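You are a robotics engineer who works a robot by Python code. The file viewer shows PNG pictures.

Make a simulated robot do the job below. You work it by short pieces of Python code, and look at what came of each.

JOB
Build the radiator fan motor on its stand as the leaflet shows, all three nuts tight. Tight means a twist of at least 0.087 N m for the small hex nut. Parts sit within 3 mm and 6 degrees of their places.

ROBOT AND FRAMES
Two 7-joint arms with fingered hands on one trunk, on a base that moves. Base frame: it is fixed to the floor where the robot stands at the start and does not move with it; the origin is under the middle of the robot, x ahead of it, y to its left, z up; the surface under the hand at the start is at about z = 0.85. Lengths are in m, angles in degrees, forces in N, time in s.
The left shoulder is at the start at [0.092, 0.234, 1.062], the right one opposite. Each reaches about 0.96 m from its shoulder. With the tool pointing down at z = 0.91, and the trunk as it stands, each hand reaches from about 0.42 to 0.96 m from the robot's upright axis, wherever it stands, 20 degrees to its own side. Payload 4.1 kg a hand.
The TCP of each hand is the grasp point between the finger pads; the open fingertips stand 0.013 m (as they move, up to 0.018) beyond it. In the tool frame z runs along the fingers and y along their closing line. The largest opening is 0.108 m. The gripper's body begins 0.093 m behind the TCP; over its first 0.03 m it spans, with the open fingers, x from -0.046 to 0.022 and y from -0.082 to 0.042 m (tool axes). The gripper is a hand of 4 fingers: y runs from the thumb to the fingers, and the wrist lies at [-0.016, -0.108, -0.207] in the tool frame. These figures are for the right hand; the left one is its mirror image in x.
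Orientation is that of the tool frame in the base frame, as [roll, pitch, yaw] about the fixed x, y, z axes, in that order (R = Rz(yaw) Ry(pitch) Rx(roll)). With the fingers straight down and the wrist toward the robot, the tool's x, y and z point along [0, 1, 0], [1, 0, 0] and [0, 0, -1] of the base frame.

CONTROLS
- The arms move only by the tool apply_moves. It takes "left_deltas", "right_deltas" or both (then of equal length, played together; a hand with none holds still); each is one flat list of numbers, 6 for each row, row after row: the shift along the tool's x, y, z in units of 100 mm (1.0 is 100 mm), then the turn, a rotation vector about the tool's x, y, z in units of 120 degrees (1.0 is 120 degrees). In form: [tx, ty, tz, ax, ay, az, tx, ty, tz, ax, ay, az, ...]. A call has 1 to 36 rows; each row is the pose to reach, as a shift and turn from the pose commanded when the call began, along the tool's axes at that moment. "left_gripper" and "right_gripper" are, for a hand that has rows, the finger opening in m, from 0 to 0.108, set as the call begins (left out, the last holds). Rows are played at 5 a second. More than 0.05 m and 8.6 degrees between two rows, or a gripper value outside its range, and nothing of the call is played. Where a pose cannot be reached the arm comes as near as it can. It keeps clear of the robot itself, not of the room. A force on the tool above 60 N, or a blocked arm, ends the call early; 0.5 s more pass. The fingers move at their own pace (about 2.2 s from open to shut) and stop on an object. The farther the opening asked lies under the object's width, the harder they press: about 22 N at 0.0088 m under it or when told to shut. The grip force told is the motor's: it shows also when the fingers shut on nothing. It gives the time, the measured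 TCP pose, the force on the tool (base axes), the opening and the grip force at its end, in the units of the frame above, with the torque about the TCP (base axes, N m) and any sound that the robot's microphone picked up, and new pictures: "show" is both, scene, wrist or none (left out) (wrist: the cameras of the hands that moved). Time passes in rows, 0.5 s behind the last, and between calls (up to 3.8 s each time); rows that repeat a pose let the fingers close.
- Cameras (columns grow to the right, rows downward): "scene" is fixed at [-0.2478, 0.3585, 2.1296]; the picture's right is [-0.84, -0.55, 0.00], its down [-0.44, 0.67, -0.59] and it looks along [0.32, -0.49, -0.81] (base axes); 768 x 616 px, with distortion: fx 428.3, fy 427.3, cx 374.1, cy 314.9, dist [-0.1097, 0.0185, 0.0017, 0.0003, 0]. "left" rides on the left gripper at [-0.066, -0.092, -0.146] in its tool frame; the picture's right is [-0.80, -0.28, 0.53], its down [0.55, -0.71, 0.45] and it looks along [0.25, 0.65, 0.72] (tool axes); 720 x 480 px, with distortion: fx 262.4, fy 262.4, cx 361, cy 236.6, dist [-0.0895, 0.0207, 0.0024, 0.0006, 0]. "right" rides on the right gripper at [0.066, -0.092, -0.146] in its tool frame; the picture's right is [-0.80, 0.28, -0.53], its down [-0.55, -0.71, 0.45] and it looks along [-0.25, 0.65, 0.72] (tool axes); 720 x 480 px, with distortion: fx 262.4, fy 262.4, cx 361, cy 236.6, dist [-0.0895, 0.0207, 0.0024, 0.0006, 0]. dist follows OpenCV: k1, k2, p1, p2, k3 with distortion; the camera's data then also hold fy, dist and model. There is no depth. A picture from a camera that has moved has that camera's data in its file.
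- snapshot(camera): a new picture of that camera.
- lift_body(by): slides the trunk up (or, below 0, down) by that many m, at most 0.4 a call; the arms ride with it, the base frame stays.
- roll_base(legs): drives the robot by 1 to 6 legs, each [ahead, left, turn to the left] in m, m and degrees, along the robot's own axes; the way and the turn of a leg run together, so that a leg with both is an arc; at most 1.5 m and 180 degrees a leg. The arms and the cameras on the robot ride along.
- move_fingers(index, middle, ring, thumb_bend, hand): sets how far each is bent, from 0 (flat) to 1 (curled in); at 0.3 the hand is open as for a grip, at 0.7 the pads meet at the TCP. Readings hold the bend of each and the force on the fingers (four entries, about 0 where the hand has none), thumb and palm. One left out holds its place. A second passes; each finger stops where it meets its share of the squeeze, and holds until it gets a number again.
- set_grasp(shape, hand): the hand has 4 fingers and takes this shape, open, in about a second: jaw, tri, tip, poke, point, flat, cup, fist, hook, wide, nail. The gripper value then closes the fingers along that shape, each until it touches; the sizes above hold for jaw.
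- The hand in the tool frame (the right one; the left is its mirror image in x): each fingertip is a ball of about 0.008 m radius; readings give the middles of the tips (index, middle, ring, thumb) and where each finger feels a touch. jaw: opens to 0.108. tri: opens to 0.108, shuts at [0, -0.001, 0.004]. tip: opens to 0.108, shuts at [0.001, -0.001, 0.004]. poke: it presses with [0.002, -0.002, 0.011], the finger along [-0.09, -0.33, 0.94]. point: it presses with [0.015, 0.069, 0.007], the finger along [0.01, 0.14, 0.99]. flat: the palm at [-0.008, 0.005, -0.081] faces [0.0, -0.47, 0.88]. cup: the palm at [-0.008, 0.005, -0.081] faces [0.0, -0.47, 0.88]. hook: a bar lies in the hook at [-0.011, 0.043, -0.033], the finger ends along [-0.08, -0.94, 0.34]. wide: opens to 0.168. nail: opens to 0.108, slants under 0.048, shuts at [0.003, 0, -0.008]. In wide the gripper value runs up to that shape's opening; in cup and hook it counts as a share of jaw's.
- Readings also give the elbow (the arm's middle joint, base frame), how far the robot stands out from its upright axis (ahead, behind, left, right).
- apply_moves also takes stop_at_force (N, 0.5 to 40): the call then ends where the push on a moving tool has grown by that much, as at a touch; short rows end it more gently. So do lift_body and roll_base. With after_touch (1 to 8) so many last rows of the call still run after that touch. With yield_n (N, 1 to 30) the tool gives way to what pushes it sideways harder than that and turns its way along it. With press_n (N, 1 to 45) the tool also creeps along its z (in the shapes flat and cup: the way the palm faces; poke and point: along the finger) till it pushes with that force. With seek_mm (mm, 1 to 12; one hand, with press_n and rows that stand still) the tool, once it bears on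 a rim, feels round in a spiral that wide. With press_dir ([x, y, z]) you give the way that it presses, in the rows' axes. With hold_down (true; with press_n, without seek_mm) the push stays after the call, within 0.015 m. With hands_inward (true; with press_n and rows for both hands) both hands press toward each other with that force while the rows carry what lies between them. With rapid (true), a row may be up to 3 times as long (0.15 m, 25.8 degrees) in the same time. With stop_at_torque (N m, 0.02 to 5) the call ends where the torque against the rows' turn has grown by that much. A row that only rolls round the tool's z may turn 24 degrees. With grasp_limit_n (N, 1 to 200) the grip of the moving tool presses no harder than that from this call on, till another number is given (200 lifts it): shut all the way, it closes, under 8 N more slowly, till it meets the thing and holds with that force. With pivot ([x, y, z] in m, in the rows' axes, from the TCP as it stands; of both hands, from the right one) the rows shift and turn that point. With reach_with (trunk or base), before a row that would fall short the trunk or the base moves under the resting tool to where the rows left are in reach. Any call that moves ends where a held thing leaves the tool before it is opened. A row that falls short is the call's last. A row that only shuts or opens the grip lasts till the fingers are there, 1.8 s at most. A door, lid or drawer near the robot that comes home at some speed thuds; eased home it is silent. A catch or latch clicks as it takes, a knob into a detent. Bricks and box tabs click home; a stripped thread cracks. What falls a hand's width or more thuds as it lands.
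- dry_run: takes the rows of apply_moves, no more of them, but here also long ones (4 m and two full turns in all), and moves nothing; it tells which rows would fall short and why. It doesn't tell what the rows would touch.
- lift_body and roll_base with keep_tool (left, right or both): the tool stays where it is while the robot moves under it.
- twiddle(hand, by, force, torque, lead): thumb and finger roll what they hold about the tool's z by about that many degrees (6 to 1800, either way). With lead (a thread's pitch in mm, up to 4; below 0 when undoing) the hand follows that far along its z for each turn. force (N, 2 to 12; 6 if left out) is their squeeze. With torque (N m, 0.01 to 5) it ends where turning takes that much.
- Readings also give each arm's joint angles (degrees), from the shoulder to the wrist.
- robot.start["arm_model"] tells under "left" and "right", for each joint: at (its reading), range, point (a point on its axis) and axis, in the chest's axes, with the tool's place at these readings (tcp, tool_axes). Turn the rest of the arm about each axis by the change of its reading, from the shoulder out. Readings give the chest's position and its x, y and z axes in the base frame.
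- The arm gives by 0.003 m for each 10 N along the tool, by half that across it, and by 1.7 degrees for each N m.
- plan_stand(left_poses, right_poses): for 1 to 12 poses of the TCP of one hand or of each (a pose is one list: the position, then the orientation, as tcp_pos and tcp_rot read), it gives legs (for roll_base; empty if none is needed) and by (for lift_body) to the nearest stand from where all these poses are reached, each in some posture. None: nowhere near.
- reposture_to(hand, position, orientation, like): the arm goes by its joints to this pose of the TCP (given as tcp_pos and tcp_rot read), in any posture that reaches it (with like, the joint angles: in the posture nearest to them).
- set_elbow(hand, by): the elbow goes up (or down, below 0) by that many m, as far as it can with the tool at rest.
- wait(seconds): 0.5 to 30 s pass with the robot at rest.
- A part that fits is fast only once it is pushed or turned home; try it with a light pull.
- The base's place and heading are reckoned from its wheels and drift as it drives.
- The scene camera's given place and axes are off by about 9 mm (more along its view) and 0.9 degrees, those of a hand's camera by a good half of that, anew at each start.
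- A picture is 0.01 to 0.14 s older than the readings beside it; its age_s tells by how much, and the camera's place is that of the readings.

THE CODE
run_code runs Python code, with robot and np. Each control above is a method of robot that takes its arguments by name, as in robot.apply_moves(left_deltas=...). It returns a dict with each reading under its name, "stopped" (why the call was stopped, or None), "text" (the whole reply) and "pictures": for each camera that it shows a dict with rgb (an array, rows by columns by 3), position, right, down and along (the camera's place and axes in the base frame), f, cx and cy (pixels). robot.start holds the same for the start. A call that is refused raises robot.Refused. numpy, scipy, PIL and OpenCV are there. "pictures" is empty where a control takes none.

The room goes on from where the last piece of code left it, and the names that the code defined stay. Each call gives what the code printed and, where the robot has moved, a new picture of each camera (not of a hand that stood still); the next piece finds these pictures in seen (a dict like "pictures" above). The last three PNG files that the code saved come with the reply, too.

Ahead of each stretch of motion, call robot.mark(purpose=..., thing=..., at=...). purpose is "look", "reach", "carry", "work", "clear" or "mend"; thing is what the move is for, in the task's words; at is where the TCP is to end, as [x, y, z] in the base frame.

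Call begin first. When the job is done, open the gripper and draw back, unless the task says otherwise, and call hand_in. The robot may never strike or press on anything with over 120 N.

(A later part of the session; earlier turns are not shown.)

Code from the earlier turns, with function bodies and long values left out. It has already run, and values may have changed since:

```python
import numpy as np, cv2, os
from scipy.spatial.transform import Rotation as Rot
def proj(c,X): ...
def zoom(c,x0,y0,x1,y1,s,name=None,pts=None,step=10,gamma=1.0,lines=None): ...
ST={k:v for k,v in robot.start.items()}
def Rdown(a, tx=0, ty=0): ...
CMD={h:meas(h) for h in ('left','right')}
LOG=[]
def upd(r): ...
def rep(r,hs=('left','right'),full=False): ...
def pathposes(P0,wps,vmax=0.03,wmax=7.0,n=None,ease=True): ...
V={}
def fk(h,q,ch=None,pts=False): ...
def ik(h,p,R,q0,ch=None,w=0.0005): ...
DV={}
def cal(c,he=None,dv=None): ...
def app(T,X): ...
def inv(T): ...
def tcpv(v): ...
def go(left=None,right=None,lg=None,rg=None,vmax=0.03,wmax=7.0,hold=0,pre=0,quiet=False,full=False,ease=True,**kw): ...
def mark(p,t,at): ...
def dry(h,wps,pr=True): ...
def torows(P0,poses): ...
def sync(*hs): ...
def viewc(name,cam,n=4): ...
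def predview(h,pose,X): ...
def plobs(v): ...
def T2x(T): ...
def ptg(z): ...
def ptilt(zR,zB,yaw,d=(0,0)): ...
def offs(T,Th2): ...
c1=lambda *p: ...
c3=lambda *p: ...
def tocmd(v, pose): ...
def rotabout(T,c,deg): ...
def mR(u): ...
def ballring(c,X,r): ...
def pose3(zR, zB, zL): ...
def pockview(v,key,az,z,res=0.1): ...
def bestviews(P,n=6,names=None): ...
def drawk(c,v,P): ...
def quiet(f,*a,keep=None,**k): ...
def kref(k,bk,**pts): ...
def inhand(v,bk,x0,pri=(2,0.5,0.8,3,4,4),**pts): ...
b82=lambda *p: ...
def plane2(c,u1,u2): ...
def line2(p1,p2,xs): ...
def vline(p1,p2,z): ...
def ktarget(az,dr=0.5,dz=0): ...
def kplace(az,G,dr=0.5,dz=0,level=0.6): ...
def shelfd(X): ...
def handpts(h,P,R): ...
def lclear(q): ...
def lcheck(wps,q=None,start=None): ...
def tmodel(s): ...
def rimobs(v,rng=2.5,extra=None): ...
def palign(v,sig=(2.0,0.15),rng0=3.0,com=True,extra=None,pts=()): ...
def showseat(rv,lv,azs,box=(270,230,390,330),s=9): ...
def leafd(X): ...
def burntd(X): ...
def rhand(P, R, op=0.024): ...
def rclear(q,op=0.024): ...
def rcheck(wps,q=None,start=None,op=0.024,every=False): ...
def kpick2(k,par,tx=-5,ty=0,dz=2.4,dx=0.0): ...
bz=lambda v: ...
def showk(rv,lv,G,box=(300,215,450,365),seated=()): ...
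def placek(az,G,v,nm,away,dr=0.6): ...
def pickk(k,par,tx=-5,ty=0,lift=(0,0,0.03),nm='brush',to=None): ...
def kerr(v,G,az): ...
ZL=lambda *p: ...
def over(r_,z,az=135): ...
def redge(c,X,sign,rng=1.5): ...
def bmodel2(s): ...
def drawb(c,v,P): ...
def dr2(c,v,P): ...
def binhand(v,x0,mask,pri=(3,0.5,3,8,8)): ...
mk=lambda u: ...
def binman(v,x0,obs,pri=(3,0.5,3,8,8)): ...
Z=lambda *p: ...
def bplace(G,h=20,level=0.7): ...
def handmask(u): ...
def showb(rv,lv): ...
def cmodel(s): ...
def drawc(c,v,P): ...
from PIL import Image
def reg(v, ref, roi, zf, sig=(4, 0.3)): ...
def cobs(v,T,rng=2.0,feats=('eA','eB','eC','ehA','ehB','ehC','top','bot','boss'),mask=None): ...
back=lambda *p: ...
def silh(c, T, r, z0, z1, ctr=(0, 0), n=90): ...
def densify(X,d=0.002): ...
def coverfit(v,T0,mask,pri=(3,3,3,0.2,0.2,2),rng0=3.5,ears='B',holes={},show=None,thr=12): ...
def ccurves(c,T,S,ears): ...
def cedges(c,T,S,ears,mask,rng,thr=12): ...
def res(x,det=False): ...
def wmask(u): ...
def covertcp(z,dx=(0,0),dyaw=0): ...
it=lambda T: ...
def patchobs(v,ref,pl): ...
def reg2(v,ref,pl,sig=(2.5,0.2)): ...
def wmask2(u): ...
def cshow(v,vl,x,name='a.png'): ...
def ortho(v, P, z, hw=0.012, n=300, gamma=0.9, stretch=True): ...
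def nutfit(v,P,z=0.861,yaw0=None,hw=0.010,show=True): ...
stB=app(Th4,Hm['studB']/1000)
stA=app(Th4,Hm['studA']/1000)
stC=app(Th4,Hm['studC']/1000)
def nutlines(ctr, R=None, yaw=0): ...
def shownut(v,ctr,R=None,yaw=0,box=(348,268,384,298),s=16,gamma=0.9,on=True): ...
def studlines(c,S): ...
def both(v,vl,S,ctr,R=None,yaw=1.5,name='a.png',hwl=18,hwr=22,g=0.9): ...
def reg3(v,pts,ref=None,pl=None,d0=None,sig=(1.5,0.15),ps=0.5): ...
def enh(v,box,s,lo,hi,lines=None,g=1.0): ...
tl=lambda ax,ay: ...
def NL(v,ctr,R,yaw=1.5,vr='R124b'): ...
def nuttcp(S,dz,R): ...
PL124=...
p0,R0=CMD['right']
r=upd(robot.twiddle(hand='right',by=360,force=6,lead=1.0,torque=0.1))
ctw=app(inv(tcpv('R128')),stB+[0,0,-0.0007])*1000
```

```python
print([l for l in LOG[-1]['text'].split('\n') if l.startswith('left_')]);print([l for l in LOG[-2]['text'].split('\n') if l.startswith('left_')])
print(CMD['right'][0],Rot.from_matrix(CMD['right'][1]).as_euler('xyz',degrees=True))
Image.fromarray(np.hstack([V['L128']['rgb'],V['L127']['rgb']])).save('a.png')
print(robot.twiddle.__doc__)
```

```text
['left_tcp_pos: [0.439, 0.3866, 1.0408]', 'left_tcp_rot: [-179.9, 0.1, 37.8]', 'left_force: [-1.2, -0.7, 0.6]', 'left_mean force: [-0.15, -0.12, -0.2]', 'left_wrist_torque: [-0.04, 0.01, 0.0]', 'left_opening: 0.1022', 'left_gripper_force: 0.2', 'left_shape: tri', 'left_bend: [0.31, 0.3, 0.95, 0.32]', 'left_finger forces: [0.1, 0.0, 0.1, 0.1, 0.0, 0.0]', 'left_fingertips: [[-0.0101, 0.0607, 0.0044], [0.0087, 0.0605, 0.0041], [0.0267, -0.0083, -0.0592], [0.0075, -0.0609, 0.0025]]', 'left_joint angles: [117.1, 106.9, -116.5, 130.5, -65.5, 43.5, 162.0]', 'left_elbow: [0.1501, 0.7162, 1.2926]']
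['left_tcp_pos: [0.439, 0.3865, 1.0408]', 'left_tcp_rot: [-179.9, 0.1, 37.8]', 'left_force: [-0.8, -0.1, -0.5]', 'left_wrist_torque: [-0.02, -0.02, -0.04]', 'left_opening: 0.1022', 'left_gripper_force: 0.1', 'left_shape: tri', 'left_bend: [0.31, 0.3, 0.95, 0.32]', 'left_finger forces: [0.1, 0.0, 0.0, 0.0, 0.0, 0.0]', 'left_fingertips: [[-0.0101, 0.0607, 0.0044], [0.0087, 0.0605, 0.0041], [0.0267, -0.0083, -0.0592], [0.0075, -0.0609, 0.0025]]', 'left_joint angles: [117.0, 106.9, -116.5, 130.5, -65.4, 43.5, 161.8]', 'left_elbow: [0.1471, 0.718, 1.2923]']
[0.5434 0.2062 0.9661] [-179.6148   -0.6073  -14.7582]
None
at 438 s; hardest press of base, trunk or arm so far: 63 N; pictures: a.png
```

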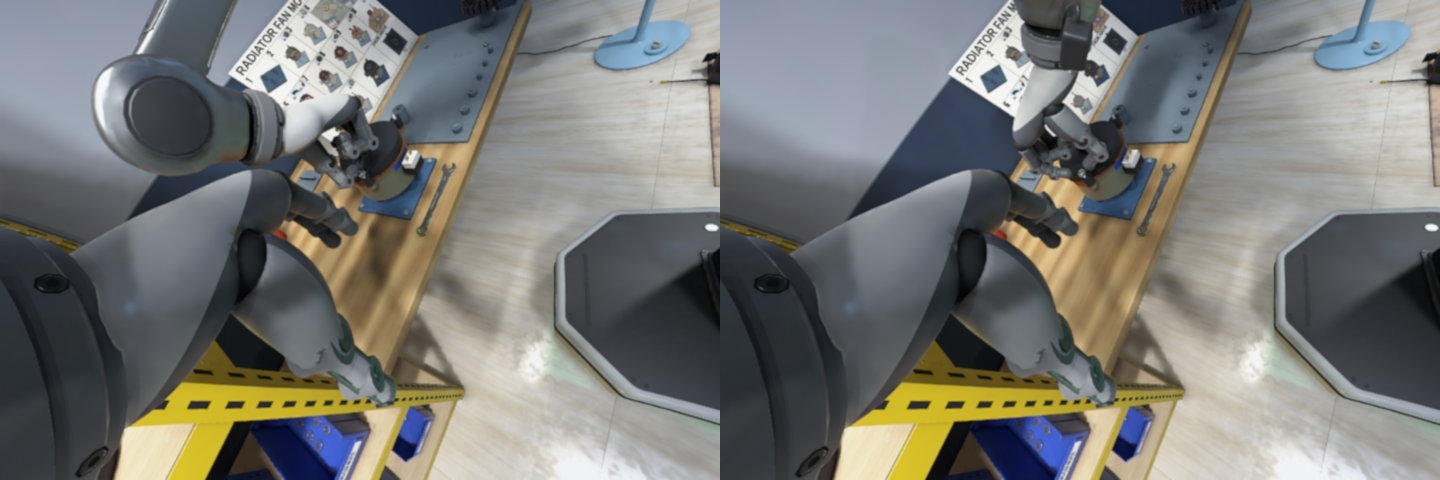

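```python
wl=[((0.445,0.392,0.98),Rdown(-51)),((0.46,0.388,0.915),Rdown(-50))]
sync('left');q=lcheck(wl);dry('left',wl)
print('stud pixels',predview('left',(np.array(wl[-1][0]),wl[-1][1]),[stA,stB,stC]))
q=np.array(ST['right_joint angles'],float)
for hd in range(-105,76,15):
    q,e=ik('right',stB+[0,0,-0.003],Rdown(hd),q);P,RR,J,A=fk('right',q,pts=True);print(hd,np.round(q),'err %.1f'%e,'elbow',np.round(J[3],2),'wrist',np.round(J[5],2))
dry('right',[(stB,Rdown(h)) for h in range(-90,76,15)])
```

```text
[0.441 0.39  1.013] clear 0.108 elbow [0.16 0.72 1.29] [ 114.  105. -119.  130.  -68.   39.  161.] err 0.0
[0.445 0.392 0.977] clear 0.105 elbow [0.17 0.72 1.29] [ 110.  103. -122.  130.  -72.   32.  162.] err 0.0
[0.453 0.391 0.941] clear 0.098 elbow [0.2  0.71 1.29] [ 106.   99. -124.  129.  -76.   26.  164.] err 0.0
[0.46  0.388 0.915] clear 0.092 elbow [0.22 0.71 1.29] [ 103.   95. -125.  127.  -80.   21.  167.] err 0.0
every row is in reach
stud pixels [[367.  22.]
 [318.  91.]
 [299.  71.]]
-105 [105.   9. -92.  63. -72. 113.  -5.] err 0.0 elbow [0.48 0.   1.24] wrist [0.56 0.32 1.17]
-90 [107.  10. -93.  68. -78. 111. -16.] err 0.0 elbow [ 0.48 -0.    1.26] wrist [0.53 0.32 1.17]
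-75 [109.  12. -93.  75. -83. 107. -26.] err 0.0 elbow [ 0.48 -0.01  1.27] wrist [0.5  0.31 1.17]
-60 [110.  14. -93.  82. -89. 103. -35.] err 0.0 elbow [ 0.47 -0.02  1.28] wrist [0.47 0.29 1.17]
-45 [111.  17. -92.  88. -95.  97. -44.] err 0.0 elbow [ 0.47 -0.03  1.3 ] wrist [0.46 0.27 1.17]
-30 [ 111.   20.  -92.   95. -100.   91.  -53.] err 0.0 elbow [ 0.47 -0.05  1.3 ] wrist [0.44 0.25 1.17]
-15 [ 111.   23.  -92.  100. -105.   84.  -63.] err 0.0 elbow [ 0.47 -0.08  1.31] wrist [0.43 0.22 1.17]
0 [ 110.   27.  -92.  105. -109.   76.  -75.] err 0.0 elbow [ 0.48 -0.11  1.31] wrist [0.43 0.19 1.17]
15 [ 109.   32.  -92.  107. -112.   67.  -88.] err 0.0 elbow [ 0.47 -0.13  1.31] wrist [0.44 0.16 1.17]
30 [ 107.   36.  -92.  108. -111.   57. -103.] err 0.0 elbow [ 0.47 -0.16  1.31] wrist [0.46 0.14 1.17]
45 [ 105.   39.  -92.  107. -106.   47. -124.] err 0.0 elbow [ 0.47 -0.19  1.3 ] wrist [0.48 0.12 1.17]
60 [  99.   41.  -89.  103.  -95.   41. -151.] err 0.0 elbow [ 0.48 -0.21  1.27] wrist [0.5  0.11 1.17]
75 [  92.   41.  -82.  101.  -90.   44. -171.] err 7.5 elbow [ 0.48 -0.22  1.23] wrist [0.52 0.1  1.17]
right hand would fall short: row 12 (row 12: joint 7 at its end (1 is at the shoulder); short by 0.0 m and 3.0 degrees; another posture of the arm reaches the last pose; with reach_with the robot looks for a place from which the rows are in reach)
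at 438 s; hardest press of base, trunk or arm so far: 63 N; pictures: scene
```

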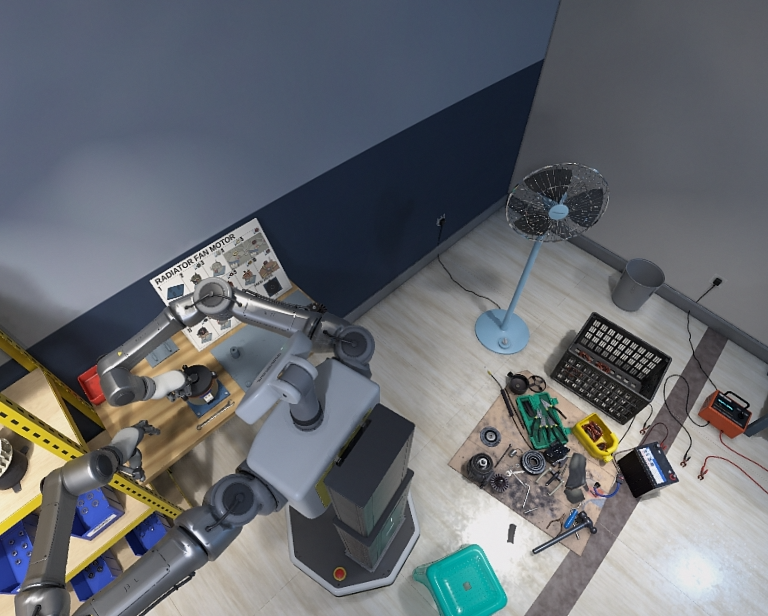

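```python
best=None
for hd in (-42,-46,-50,-56):
    w=[((0.445,0.392,0.98),Rdown((hd-52)/2)),((0.462,0.385,0.92),Rdown(hd))];q=np.array(ST['left_joint angles'],float)
    for p_,R__ in pathposes(CMD['left'],w,0.03,7): q,e=ik('left',p_,R__,q)
    print(hd,np.round(q),'%.3f'%lclear(q),predview('left',(np.array(w[-1][0]),w[-1][1]),[stA,stB,stC]).tolist())
hd=-44;wl=[((0.445,0.392,0.98),Rdown((hd-52)/2)),((0.462,0.385,0.92),Rdown(hd))];t=dry('left',wl)
assert 'every row is in reach' in t
mark('mend','small hex nut',(0.462,0.385,0.92))
r=go(left=wl,right=[CMD['right']],rg=0.022,vmax=0.018,hold=1,full=True)
viewc('R129','right',16);viewc('L129','left',16);DV['L129']=DV['L124'].copy();DV['R129']=np.r_[1,1.5,0,0,0,0]
ctw=app(inv(tcpv('R129')),stB+[0,0,-0.0007])*1000;print(ctw)
both('R129','L129',stB,ctw,None,g=0.7)
```

```text
-42 [ 120.   92. -146.  127.  -76.   14.  171.] 0.092 [[402.0, 8.0], [344.0, 82.0], [327.0, 56.0]]
-46 [ 121.   91. -146.  127.  -78.   14.  171.] 0.094 [[386.0, 18.0], [332.0, 89.0], [314.0, 65.0]]
-50 [ 104.   95. -125.  127.  -80.   22.  168.] 0.091 [[370.0, 27.0], [322.0, 97.0], [301.0, 75.0]]
-56 [ 101.   95. -124.  126.  -69.   23.  152.] 0.082 [[348.0, 41.0], [306.0, 108.0], [284.0, 91.0]]
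left hand would fall short: row 2 (row 2: joint 3, 7 at its end (1 is at the shoulder); short by 0.021 m and 2.0 degrees; another posture of the arm reaches the last pose; with reach_with the robot looks for a place from which the rows are in reach)
Traceback (most recent call last):
  File "code307", line 7, in <module>
    assert 'every row is in reach' in t
           ^^^^^^^^^^^^^^^^^^^^^^^^^^^^
AssertionError
at 438 s; hardest press of base, trunk or arm so far: 63 N; pictures: scene
```

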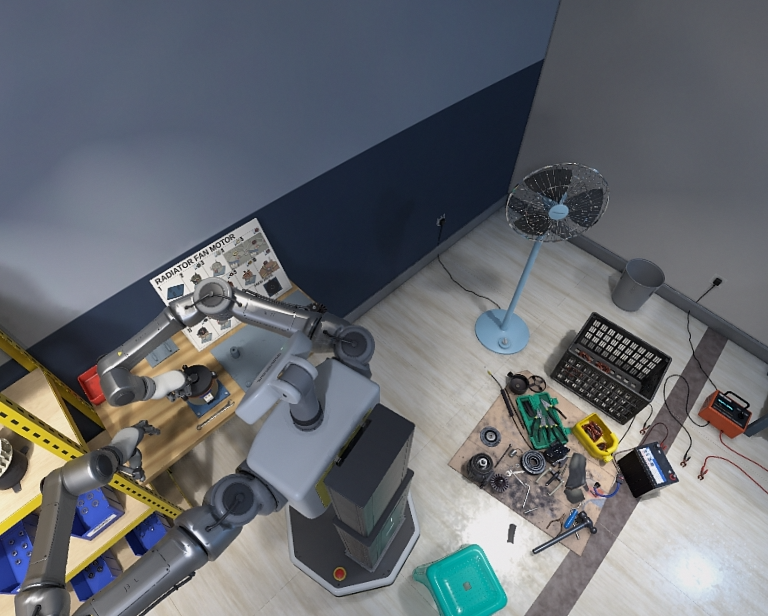

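```python
hd=-56;wl=[((0.445,0.392,0.98),Rdown(-54)),((0.458,0.385,0.92),Rdown(hd))];lcheck(wl);t=dry('left',wl)
assert 'every row is in reach' in t
mark('mend','small hex nut',(0.458,0.385,0.92))
r=go(left=wl,right=[CMD['right']],rg=0.022,vmax=0.018,hold=1,full=True)
viewc('R129','right',16);viewc('L129','left',16);DV['L129']=DV['L124'].copy();DV['R129']=np.r_[1,1.5,0,0,0,0]
ctw=app(inv(tcpv('R129')),stB+[0,0,-0.0007])*1000;print(ctw)
both('R129','L129',stB,ctw,None,g=0.7)
```

```text
[0.441 0.391 1.014] clear 0.107 elbow [0.16 0.72 1.29] [ 114.  105. -119.  130.  -67.   39.  159.] err 0.0
[0.445 0.392 0.98 ] clear 0.101 elbow [0.17 0.72 1.29] [ 109.  103. -122.  129.  -68.   33.  156.] err 0.0
[0.452 0.39  0.945] clear 0.093 elbow [0.2  0.71 1.29] [ 105.   99. -123.  128.  -69.   27.  153.] err 0.0
[0.458 0.385 0.92 ] clear 0.086 elbow [0.22 0.71 1.28] [ 102.   96. -124.  127.  -70.   23.  152.] err 0.0
every row is in reach
t 440.4 stopped: None
  > left joints allow a turn about the tool's z of: [110.0, 0.0]
  > right joints allow a turn about the tool's z of: [240.0, -170.0]
  > hardest press of base, trunk or arm so far: 63 N
  > stops so far: 1
left [0.4554, 0.384, 0.9199] [180.0, 0.3, 34.4] F [-0.8, 0.8, -0.9] T [0.0, -0.04, 0.02] open 0.1022 grip 0.1
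   tips [[-0.0101, 0.0607, 0.0044], [0.0087, 0.0605, 0.0041], [0.0267, -0.0083, -0.0592], [0.0075, -0.0609, 0.0025]] ff [0.0, 0.0, 0.0, 0.1, 0.1, 0.1] bend [0.31, 0.3, 0.95, 0.32] 
   q [103.5, 96.7, -126.2, 127.7, -70.7, 22.7, 153.1] elbow [0.2162, 0.7036, 1.2866]
right [0.5431, 0.2065, 0.9677] [-179.4, -0.6, -14.7] F [0.3, 0.6, 0.5] T [0.0, 0.0, 0.01] open 0.0215 grip 0.1
   tips [[0.0011, 0.0188, -0.0064], [-0.0095, -0.0038, -0.051], [-0.0279, -0.0076, -0.06], [0.0001, -0.0191, -0.0088]] ff [0.0, 0.0, 0.0, 0.0, 0.1, 0.0] bend [0.7, 0.93, 0.95, 0.3] 
   q [105.6, 10.0, -91.9, 64.8, -72.0, 112.9, -3.7] elbow [0.4791, -0.0084, 1.2456]
   meas-cmd mm [-2.6 -1.  -0.1] deg [-0.17  0.25  0.4 ] meanF None touch None
   meas-cmd mm [-0.3  0.3  1.6] deg [ 0.21 -0.05  0.06] meanF None touch None
[-1.3447  0.0067  0.3755]
nut underside - stud top (mm) [ 0.06  0.02 -5.7 ]
at 440 s; hardest press of base, trunk or arm so far: 63 N; pictures: scene, right, left, a.png
```

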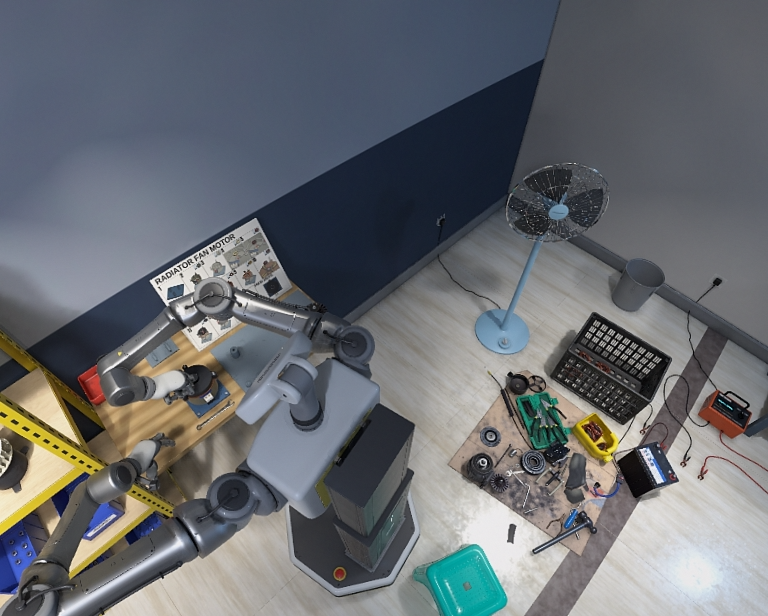

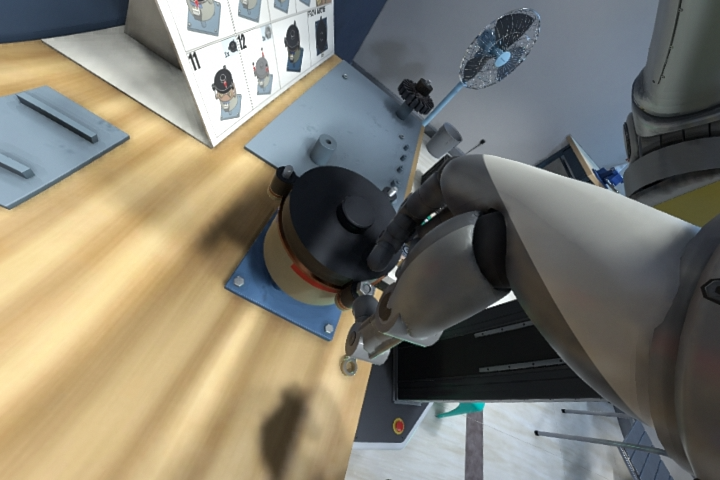

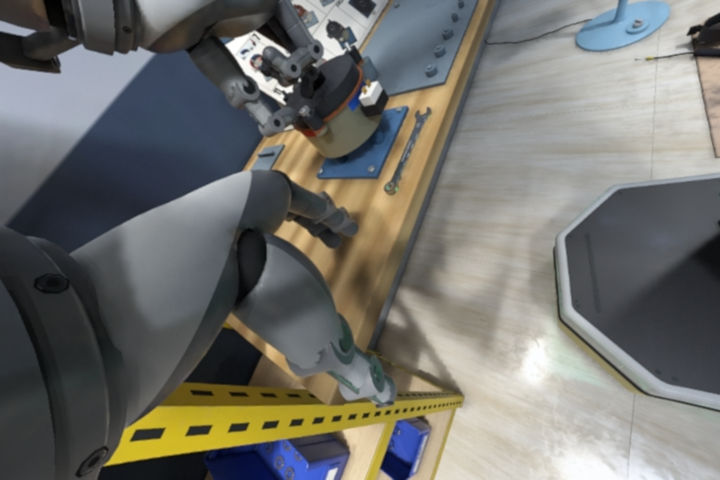

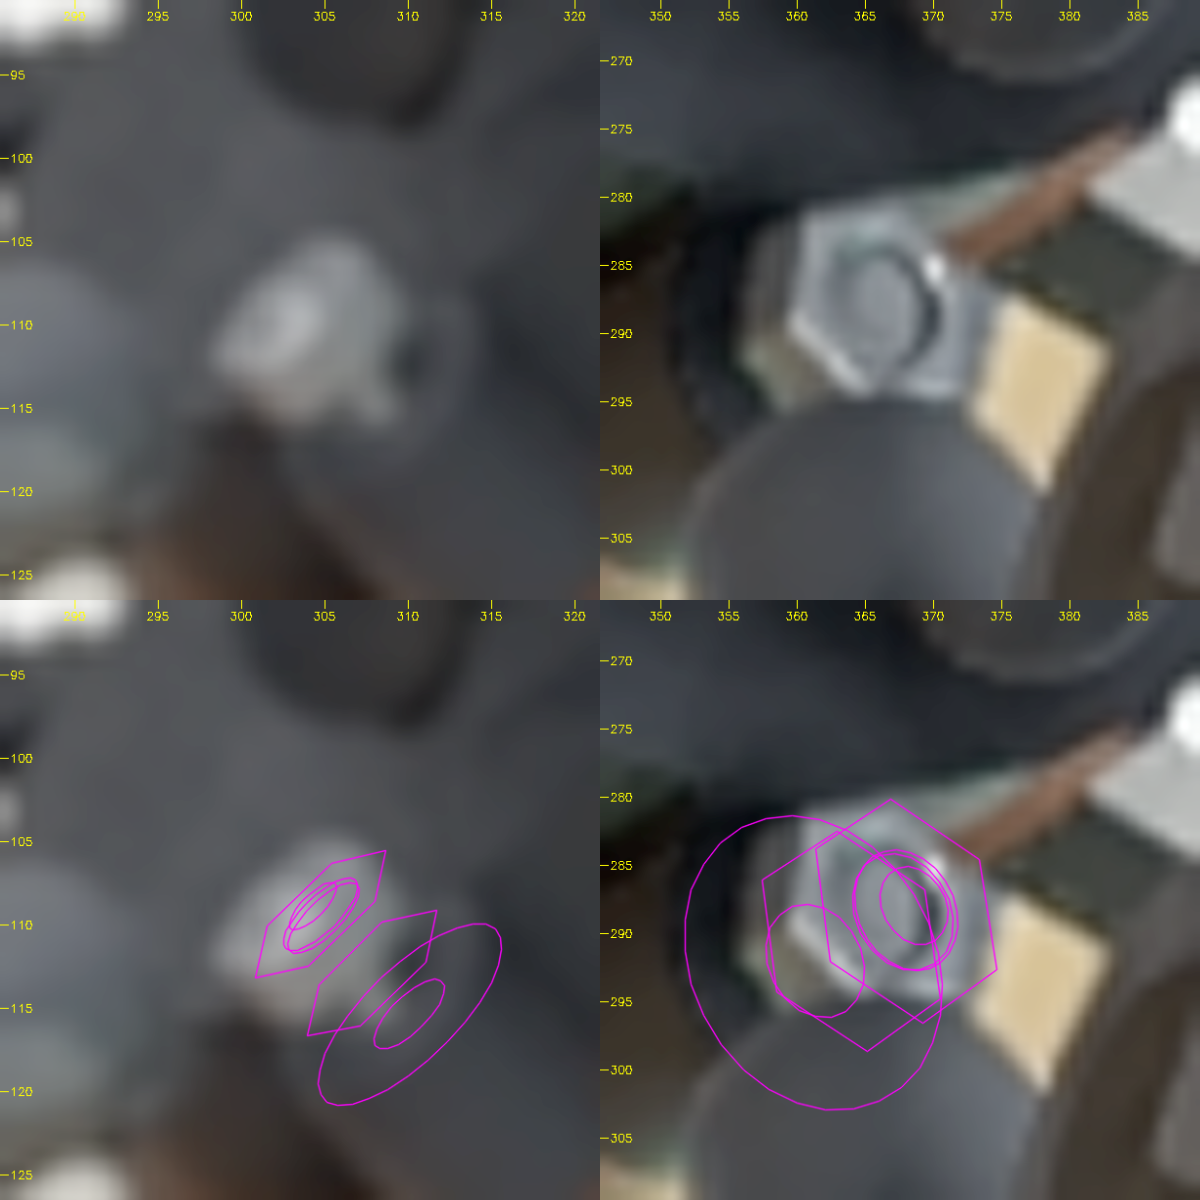

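```python
PC=np.array([0.0023,-0.0008,0.0])   # pinch centre in the tool frame
def hdof(R): return np.degrees(np.arctan2(R[1,1],R[0,1]))
def npose(S,h,ztop,off):
    # hand pose with the pinch centre on the stud axis; ztop: true height of the TCP
    R=Rdown(h);return np.r_[S[:2],ztop]-R@PC-np.array(off)/1000,R
def arc(S,h0,h1,z0,z1,offf,step=8.0):
    n=int(np.ceil(abs(h1-h0)/step*1.12));t=np.arange(1,n+1)/n;t=0.8*t+0.2*(3*t*t-2*t**3)
    return [npose(S,h0+(h1-h0)*s,z0+(z1-z0)*s,offf(h0+(h1-h0)*s)) for s in t]
def play(poses,pre=0,hold=0,rg=None,pr=True,**kw):
    P0=CMD['right'];a=dict(right_deltas=torows(P0,[P0]*pre+poses+[poses[-1]]*hold))
    if rg is not None: a['right_gripper']=rg
    r=upd(robot.apply_moves(**a,**kw));CMD['right']=poses[-1]
    if r['stopped']: sync('right')
    if pr: print('t %.1f hd %.1f z %.4f op %.4f g %.1f'%(r['time_s'],r['right_tcp_rot'][2]-90,r['right_tcp_pos'][2],r['right_opening'],r['right_gripper_force']),'F',r.get('right_mean force',r['right_force']),'T',r['right_wrist_torque'],'tips',np.round(np.array(r['right_fingertips'])[[0,3]]*1000,1).tolist(),'touch',[np.round(np.array(t)*1000,1).tolist() for t in (r.get('right_touch') or []) if t],r.get('heard',''),r['stopped'] or '')
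    return r
OFFB={-105:[1,1.5,1.5],-66:[1,1.5,1.0],13:[0.9,1.4,-0.5],54:[1,1.4,-1.0]}
def offf(D): 
    ks=sorted(D);return lambda h:np.array([np.interp(h,ks,[D[k][i] for k in ks]) for i in range(3)])
Image.fromarray(np.hstack([ortho('R129',stB,0.9662,n=500),ortho('R127',stB,0.9668,n=500)])).save('b.png')
mark('work','small hex nut',stB+[0,0,-0.005])
h=hdof(CMD['right'][1]);ps=arc(stB,h,54,0.9675,0.9625,offf(OFFB));print(len(ps),ps[0][0]-CMD['right'][0]);dry('right',ps)
r=play(ps,hold=2)
viewc('R130','right',16);viewc('L130','left',16);DV['L130']=DV['L129'].copy();DV['R130']=np.r_[OFFB[54],0,0,0]
ctw=app(inv(tcpv('R130')),stB+[0,0,-0.0003])*1000;print(ctw)
both('R130','L130',stB,ctw,None,yaw=0,g=0.7)
```

```text
23 [-0.0037 -0.0001 -0.0002]
every row is in reach
t 445.7 hd 54.0 z 0.9651 op 0.0215 g 0.1 F [-0.26, 0.48, -0.58] T [-0.03, 0.03, 0.02] tips [[1.1, 18.8, -6.4], [0.1, -19.1, -8.8]] touch []  
[ 2.3    -0.8    -3.6352]
nut underside - stud top (mm) [ 0.   0.  -5.3]
at 446 s; hardest press of base, trunk or arm so far: 63 N; pictures: scene, right, b.png, a.png
```

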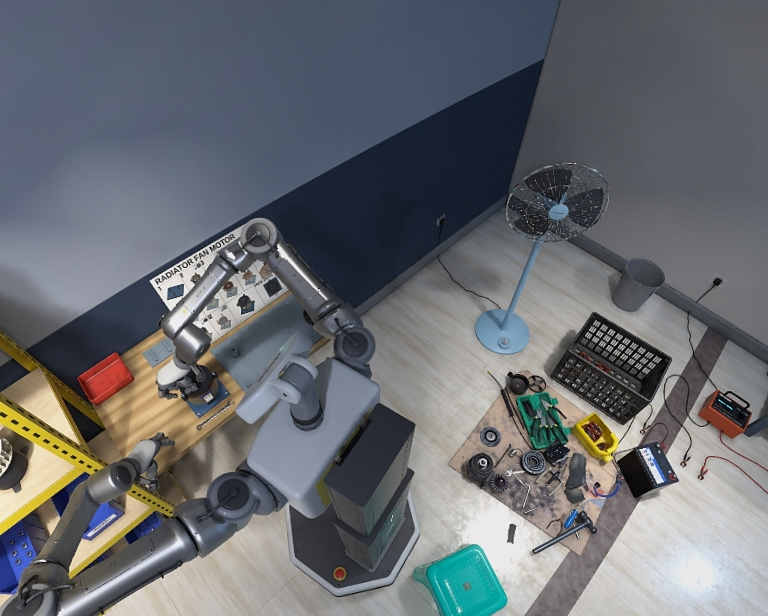

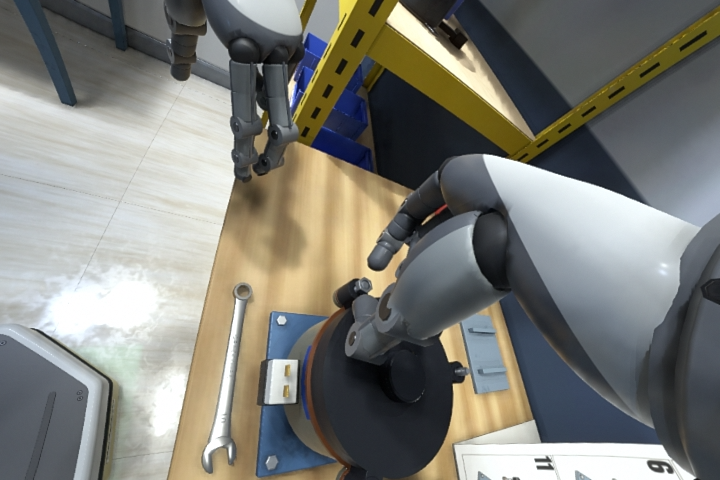

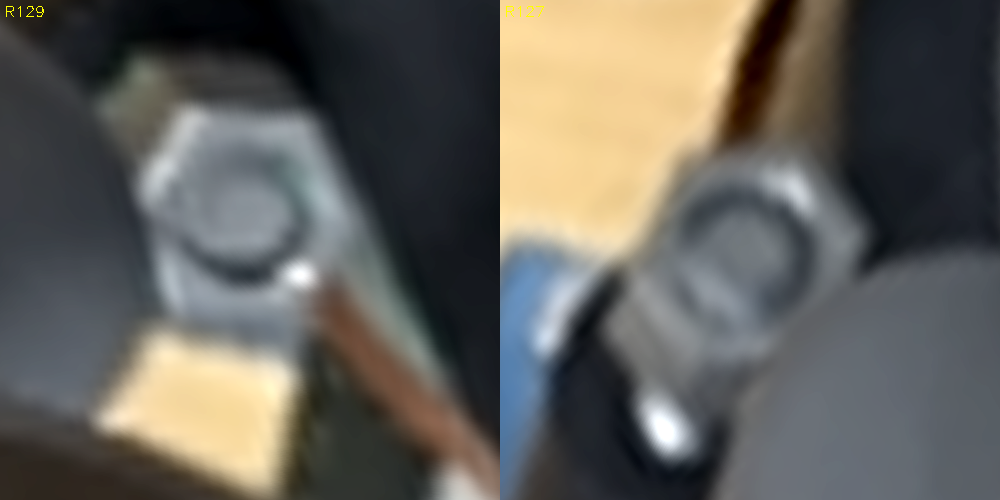

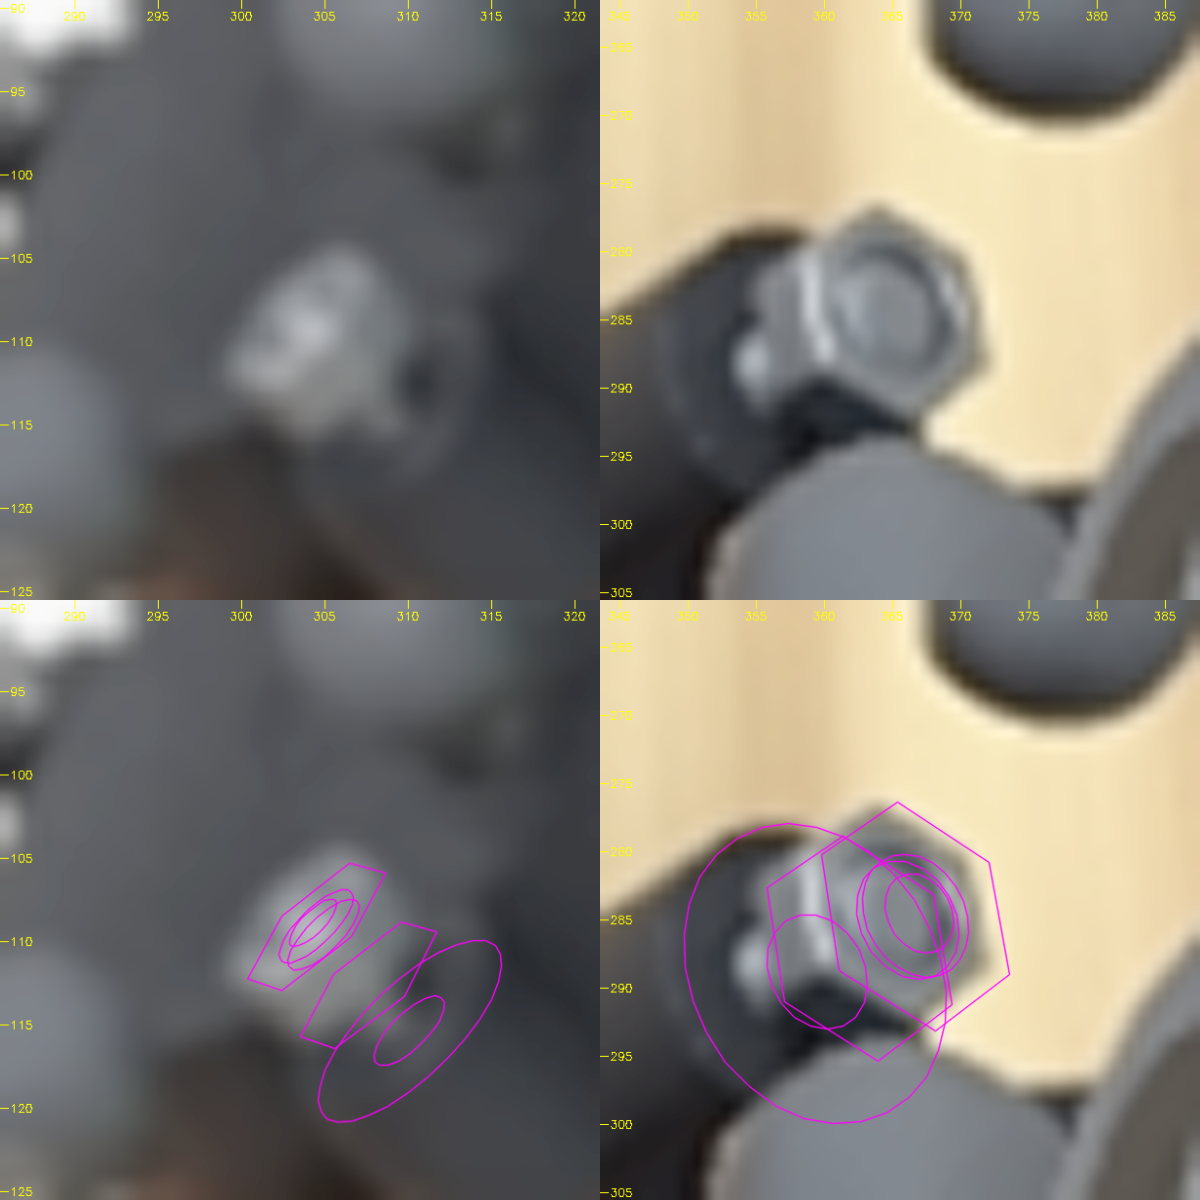

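```python
OFFB={-105:[1,1.5,0.5],-66:[1,1.5,0.3],13:[0.9,1.4,0.0],54:[1.2,1.0,0.3]};fB=offf(OFFB)
zt=0.9662-0.0043
r=play([npose(stB,54,zt,fB(54))],hold=0)
r=play([CMD['right']],hold=1,rg=0,grasp_limit_n=8)
r=play(arc(stB,54,-66,zt,zt-0.0003,fB),stop_at_torque=0.12)
r=play([CMD['right']],rg=0.018)
viewc('R131','right',16);viewc('L131','left',16);DV['L131']=DV['L129'].copy();DV['R131']=np.r_[OFFB[-66],0,0,0]
ctw=app(inv(tcpv('R131')),stB+[0,0,-0.0006])*1000;print(ctw)
both('R131','L131',stB,ctw,None,yaw=0,g=0.7)
```

```text
t 446.1 hd 53.9 z 0.9624 op 0.0215 g 0.1 F [0.7, 0.0, 0.8] T [0.0, 0.0, -0.01] tips [[1.1, 18.8, -6.4], [0.1, -19.1, -8.8]] touch []  
t 447.8 hd 53.9 z 0.9629 op 0.0039 g 4.8 F [0.27, 0.29, 1.01] T [-0.02, -0.01, 0.01] tips [[2.4, 8.9, -8.5], [1.9, -11.0, -9.2]] touch [[1.9, 5.2, -1.9], [0.1, -4.7, -2.3]]  
t 451.6 hd -66.0 z 0.9634 op 0.0038 g 8.2 F [1.4, 1.6, 8.0] T [-0.01, -0.02, 0.0] tips [[2.9, 9.3, -7.2], [1.9, -11.0, -9.2]] touch [[1.7, 5.7, -0.7], [2.0, -5.4, -1.0]]  
t 453.9 hd -66.0 z 0.9639 op 0.0184 g 0.0 F [0.26, 0.71, 0.48] T [-0.01, 0.03, -0.02] tips [[1.4, 16.6, -7.2], [1.1, -17.0, -8.5]] touch []  
[ 2.3    -0.8    -4.2352]
nut underside - stud top (mm) [ 0.   0.  -5.6]
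at 454 s; hardest press of base, trunk or arm so far: 63 N; pictures: scene, right, a.png
```

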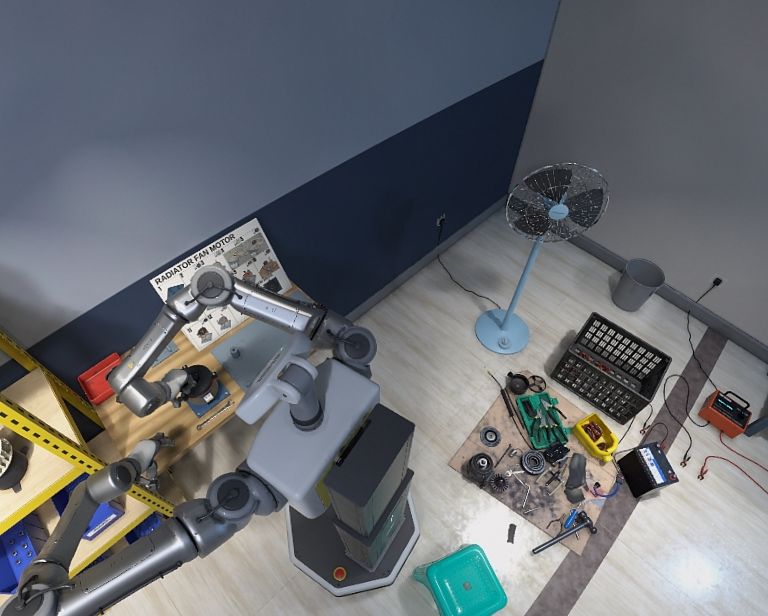

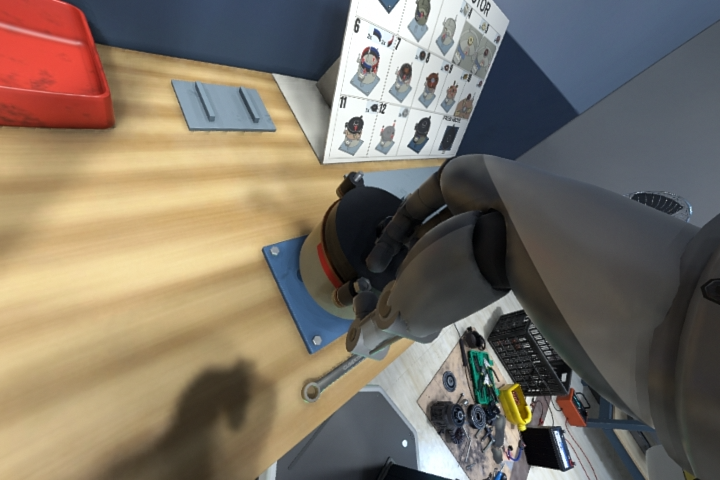

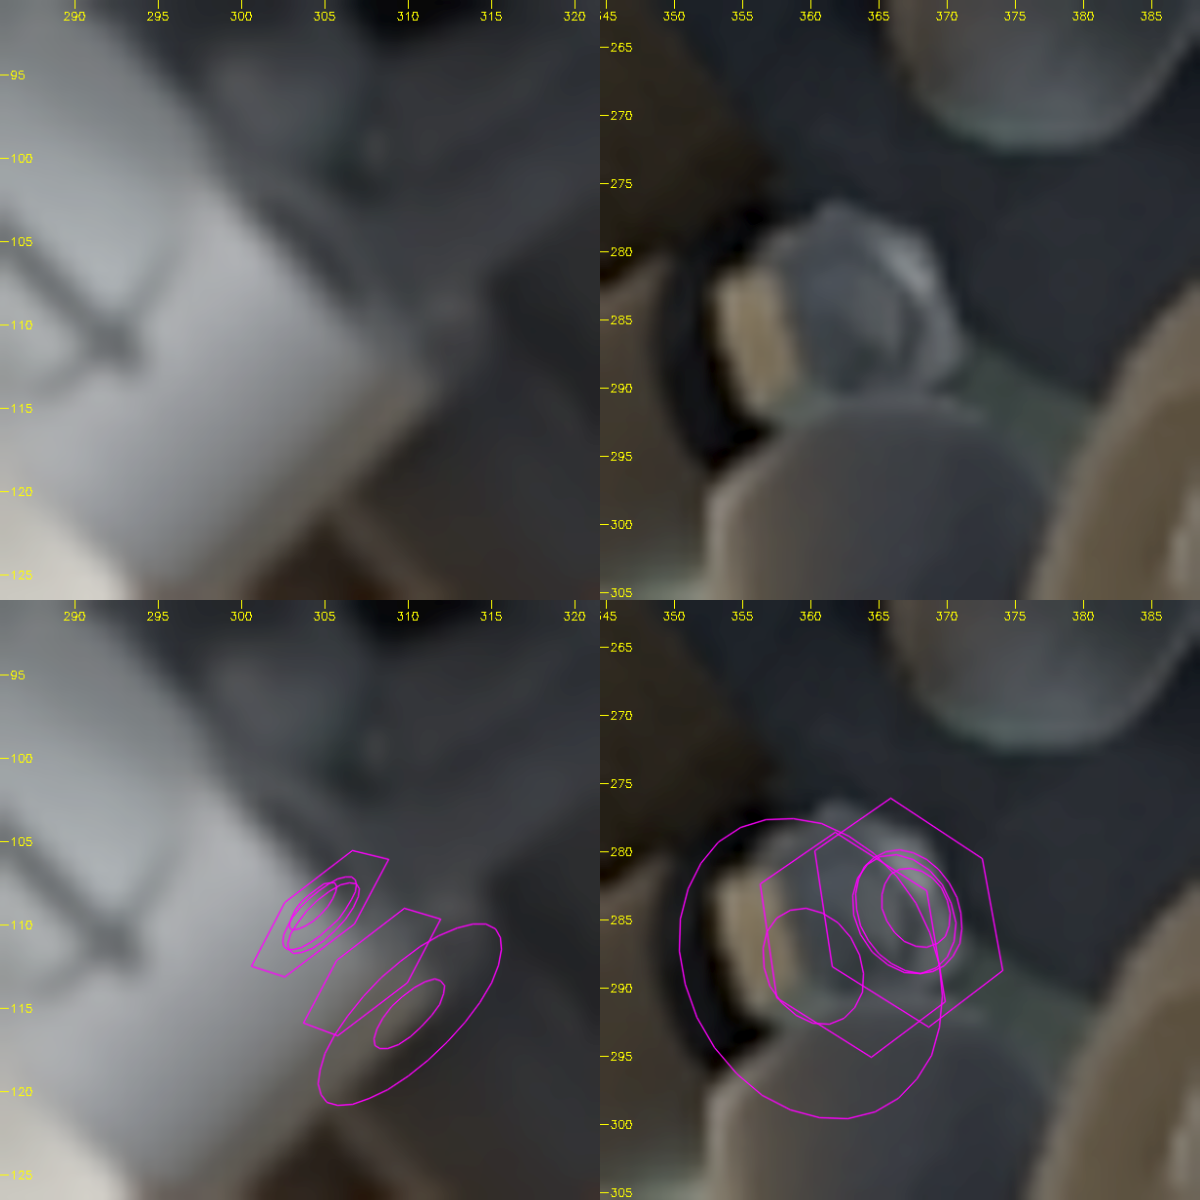

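```python
OFFB={-66:[0.1,1.0,1.0],-6:[0.8,1.4,0.3],54:[1.2,1.0,0.3]};fB=offf(OFFB)
zt=0.9659-0.0036
def stroke(S,f,zt,h0=54,h1=-66,lim=8,tq=0.1,back=True):
    h=hdof(CMD['right'][1]);z=CMD['right'][0][2]+f(h)[2]/1000
    if back: play(arc(S,h,h0,z,zt,f,step=8.3),pre=1,rg=0.017)
    play([CMD['right']],hold=1,rg=0,grasp_limit_n=lim)
    r=play(arc(S,h0,h1,zt,zt,f,step=8.3),press_n=3,stop_at_torque=tq);sync('right');print('   cmd z %.4f'%CMD['right'][0][2])
    return r
r=stroke(stB,fB,zt)
viewc('R132','right',8);zoom(V['R132'],340,260,390,310,12,'a.png',gamma=0.6);
```

```text
t 458.0 hd 54.0 z 0.9622 op 0.0175 g 0.1 F [0.1, 0.2, -0.3] T [0.02, -0.03, 0.01] tips [[1.4, 16.6, -7.2], [1.1, -17.0, -8.5]] touch []  
t 459.7 hd 54.0 z 0.9637 op 0.0034 g 4.6 F [0.14, -0.3, 1.28] T [0.02, -0.03, -0.02] tips [[2.6, 9.2, -6.9], [2.3, -10.3, -10.1]] touch [[0.8, 5.5, -2.0], [2.5, -6.1, -1.6]]  
t 463.6 hd -66.1 z 0.9636 op 0.0034 g 8.0 F [-0.7, -1.5, 5.0] T [0.0, -0.01, 0.03] tips [[2.6, 9.2, -6.9], [2.3, -10.3, -10.1]] touch [[0.9, 4.1, -1.7], [1.8, -4.4, -0.9]]  
   cmd z 0.9620
at 464 s; hardest press of base, trunk or arm so far: 63 N; pictures: scene, right, a.png
```

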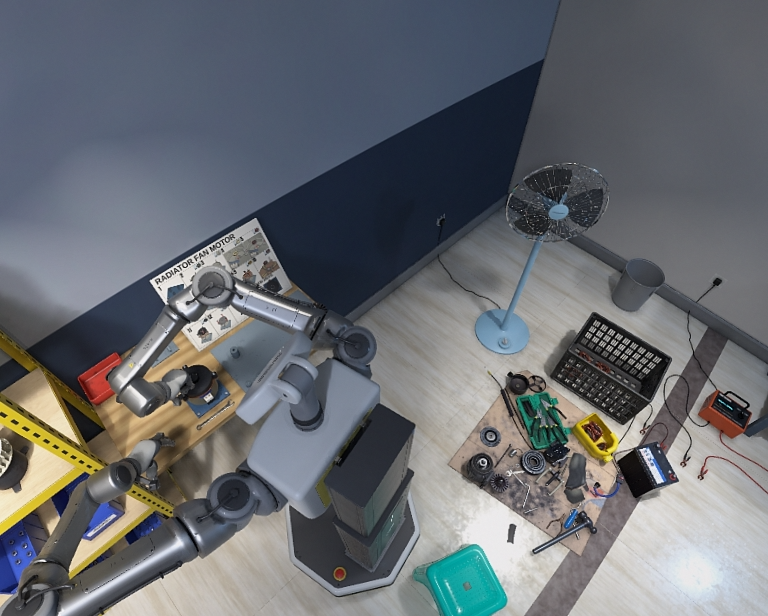

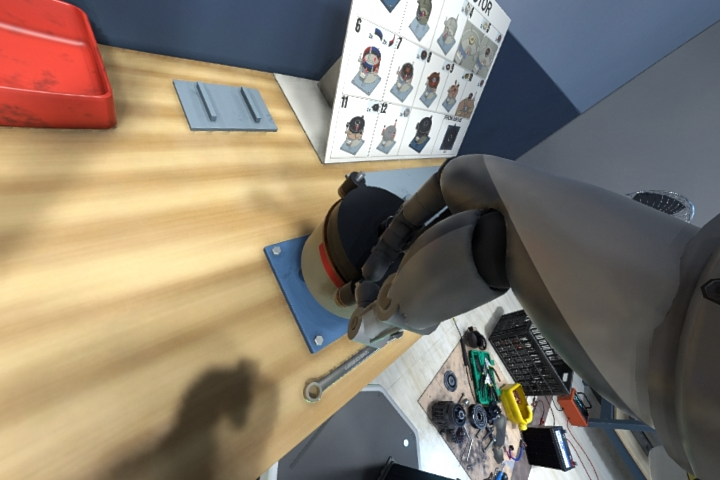

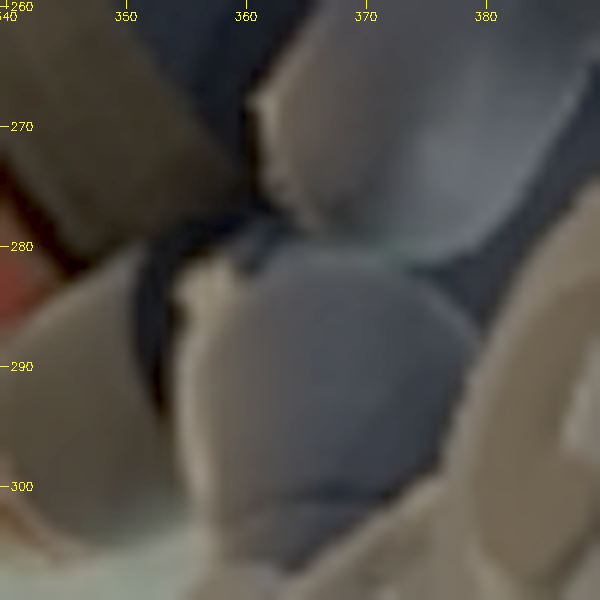

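```python
SN={}
def stroke(S,f,zt,h0=54,h1=-66,lim=8,tq=0.1,tag='B',pn=3):
    h=hdof(CMD['right'][1]);z=CMD['right'][0][2]+f(h)[2]/1000
    if abs(h-h0)>1: play(arc(S,h,h0,z,zt,f,step=8.3),pre=1,rg=0.017,pr=False)
    k='%s%d'%(tag,len(SN.setdefault(tag,[])));SN[tag].append(k);viewc('R'+k,'right',8);viewc('L'+k,'left',8);DV['L'+k]=DV['L129'].copy();DV['R'+k]=np.r_[f(h0),0,0,0]
    play([CMD['right']],hold=1,rg=0,grasp_limit_n=lim)
    r=play(arc(S,h0,h1,zt,zt,f,step=8.3),press_n=pn,stop_at_torque=tq);sync('right');print('   cmd z %.4f'%CMD['right'][0][2])
    return r
def strip(ks,S,name='a.png'):
    rows=[]
    for cam,hw,g in (('R',20,0.7),('L',15,0.7)):
        ims=[]
        for k in ks:
            u=proj(cal(cam+k),S-[0,0,0.004]).astype(int);ims.append(cv2.resize(zoom(V[cam+k],u[0]-hw,u[1]-hw,u[0]+hw,u[1]+hw,12,gamma=g,step=5),(420,420)))
        rows.append(np.hstack(ims))
    Image.fromarray(np.vstack(rows)).save(name)
for i in range(3):
    zt-=0.00033;r=stroke(stB,fB,zt)
    if r['stopped'] or r['right_opening']<0.002: break
strip(['130']+SN['B'],stB)
```

```text
t 470.6 hd 53.7 z 0.9635 op 0.0040 g 4.6 F [-0.43, -0.39, 1.67] T [0.01, 0.0, 0.0] tips [[3.1, 9.1, -8.4], [2.3, -10.9, -9.0]] touch [[0.8, 4.7, -2.7], [2.2, -6.7, -2.4]]  
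t 474.5 hd -65.9 z 0.9634 op 0.0027 g 7.5 F [-1.7, 1.7, 5.0] T [0.0, -0.01, 0.0] tips [[2.0, 9.3, -7.9], [2.4, -10.4, -9.3]] touch [[0.8, 4.4, -1.1], [1.2, -5.1, -1.2]]  
   cmd z 0.9620
t 481.7 hd 54.1 z 0.9629 op 0.0039 g 5.5 F [-0.26, -0.44, 1.59] T [-0.01, 0.02, -0.04] tips [[3.5, 8.9, -7.2], [2.1, -11.2, -8.7]] touch [[0.8, 3.4, -0.8], [2.2, -5.4, -2.0]]  
t 485.5 hd -66.0 z 0.9625 op 0.0033 g 8.3 F [-0.9, 0.3, 5.1] T [0.01, 0.03, -0.04] tips [[3.5, 8.9, -7.2], [2.4, -10.1, -8.7]] touch [[1.1, 5.5, -1.5], [2.0, -5.0, -1.1]]  
   cmd z 0.9610
t 492.9 hd 54.0 z 0.9626 op 0.0036 g 5.0 F [-0.2, -0.66, 1.33] T [-0.02, 0.0, 0.0] tips [[3.0, 8.6, -7.8], [1.9, -11.1, -8.3]] touch [[1.3, 4.9, -2.5], [2.2, -5.0, -2.2]]  
t 496.8 hd -65.8 z 0.9628 op 0.0021 g 8.7 F [-2.7, 1.2, 2.6] T [0.01, 0.01, 0.02] tips [[2.9, 9.3, -6.6], [1.9, -11.6, -7.8]] touch [[0.0, 4.7, -1.1], [-0.1, -4.7, -0.6]]  
   cmd z 0.9610
at 497 s; hardest press of base, trunk or arm so far: 63 N; pictures: scene, a.png
```

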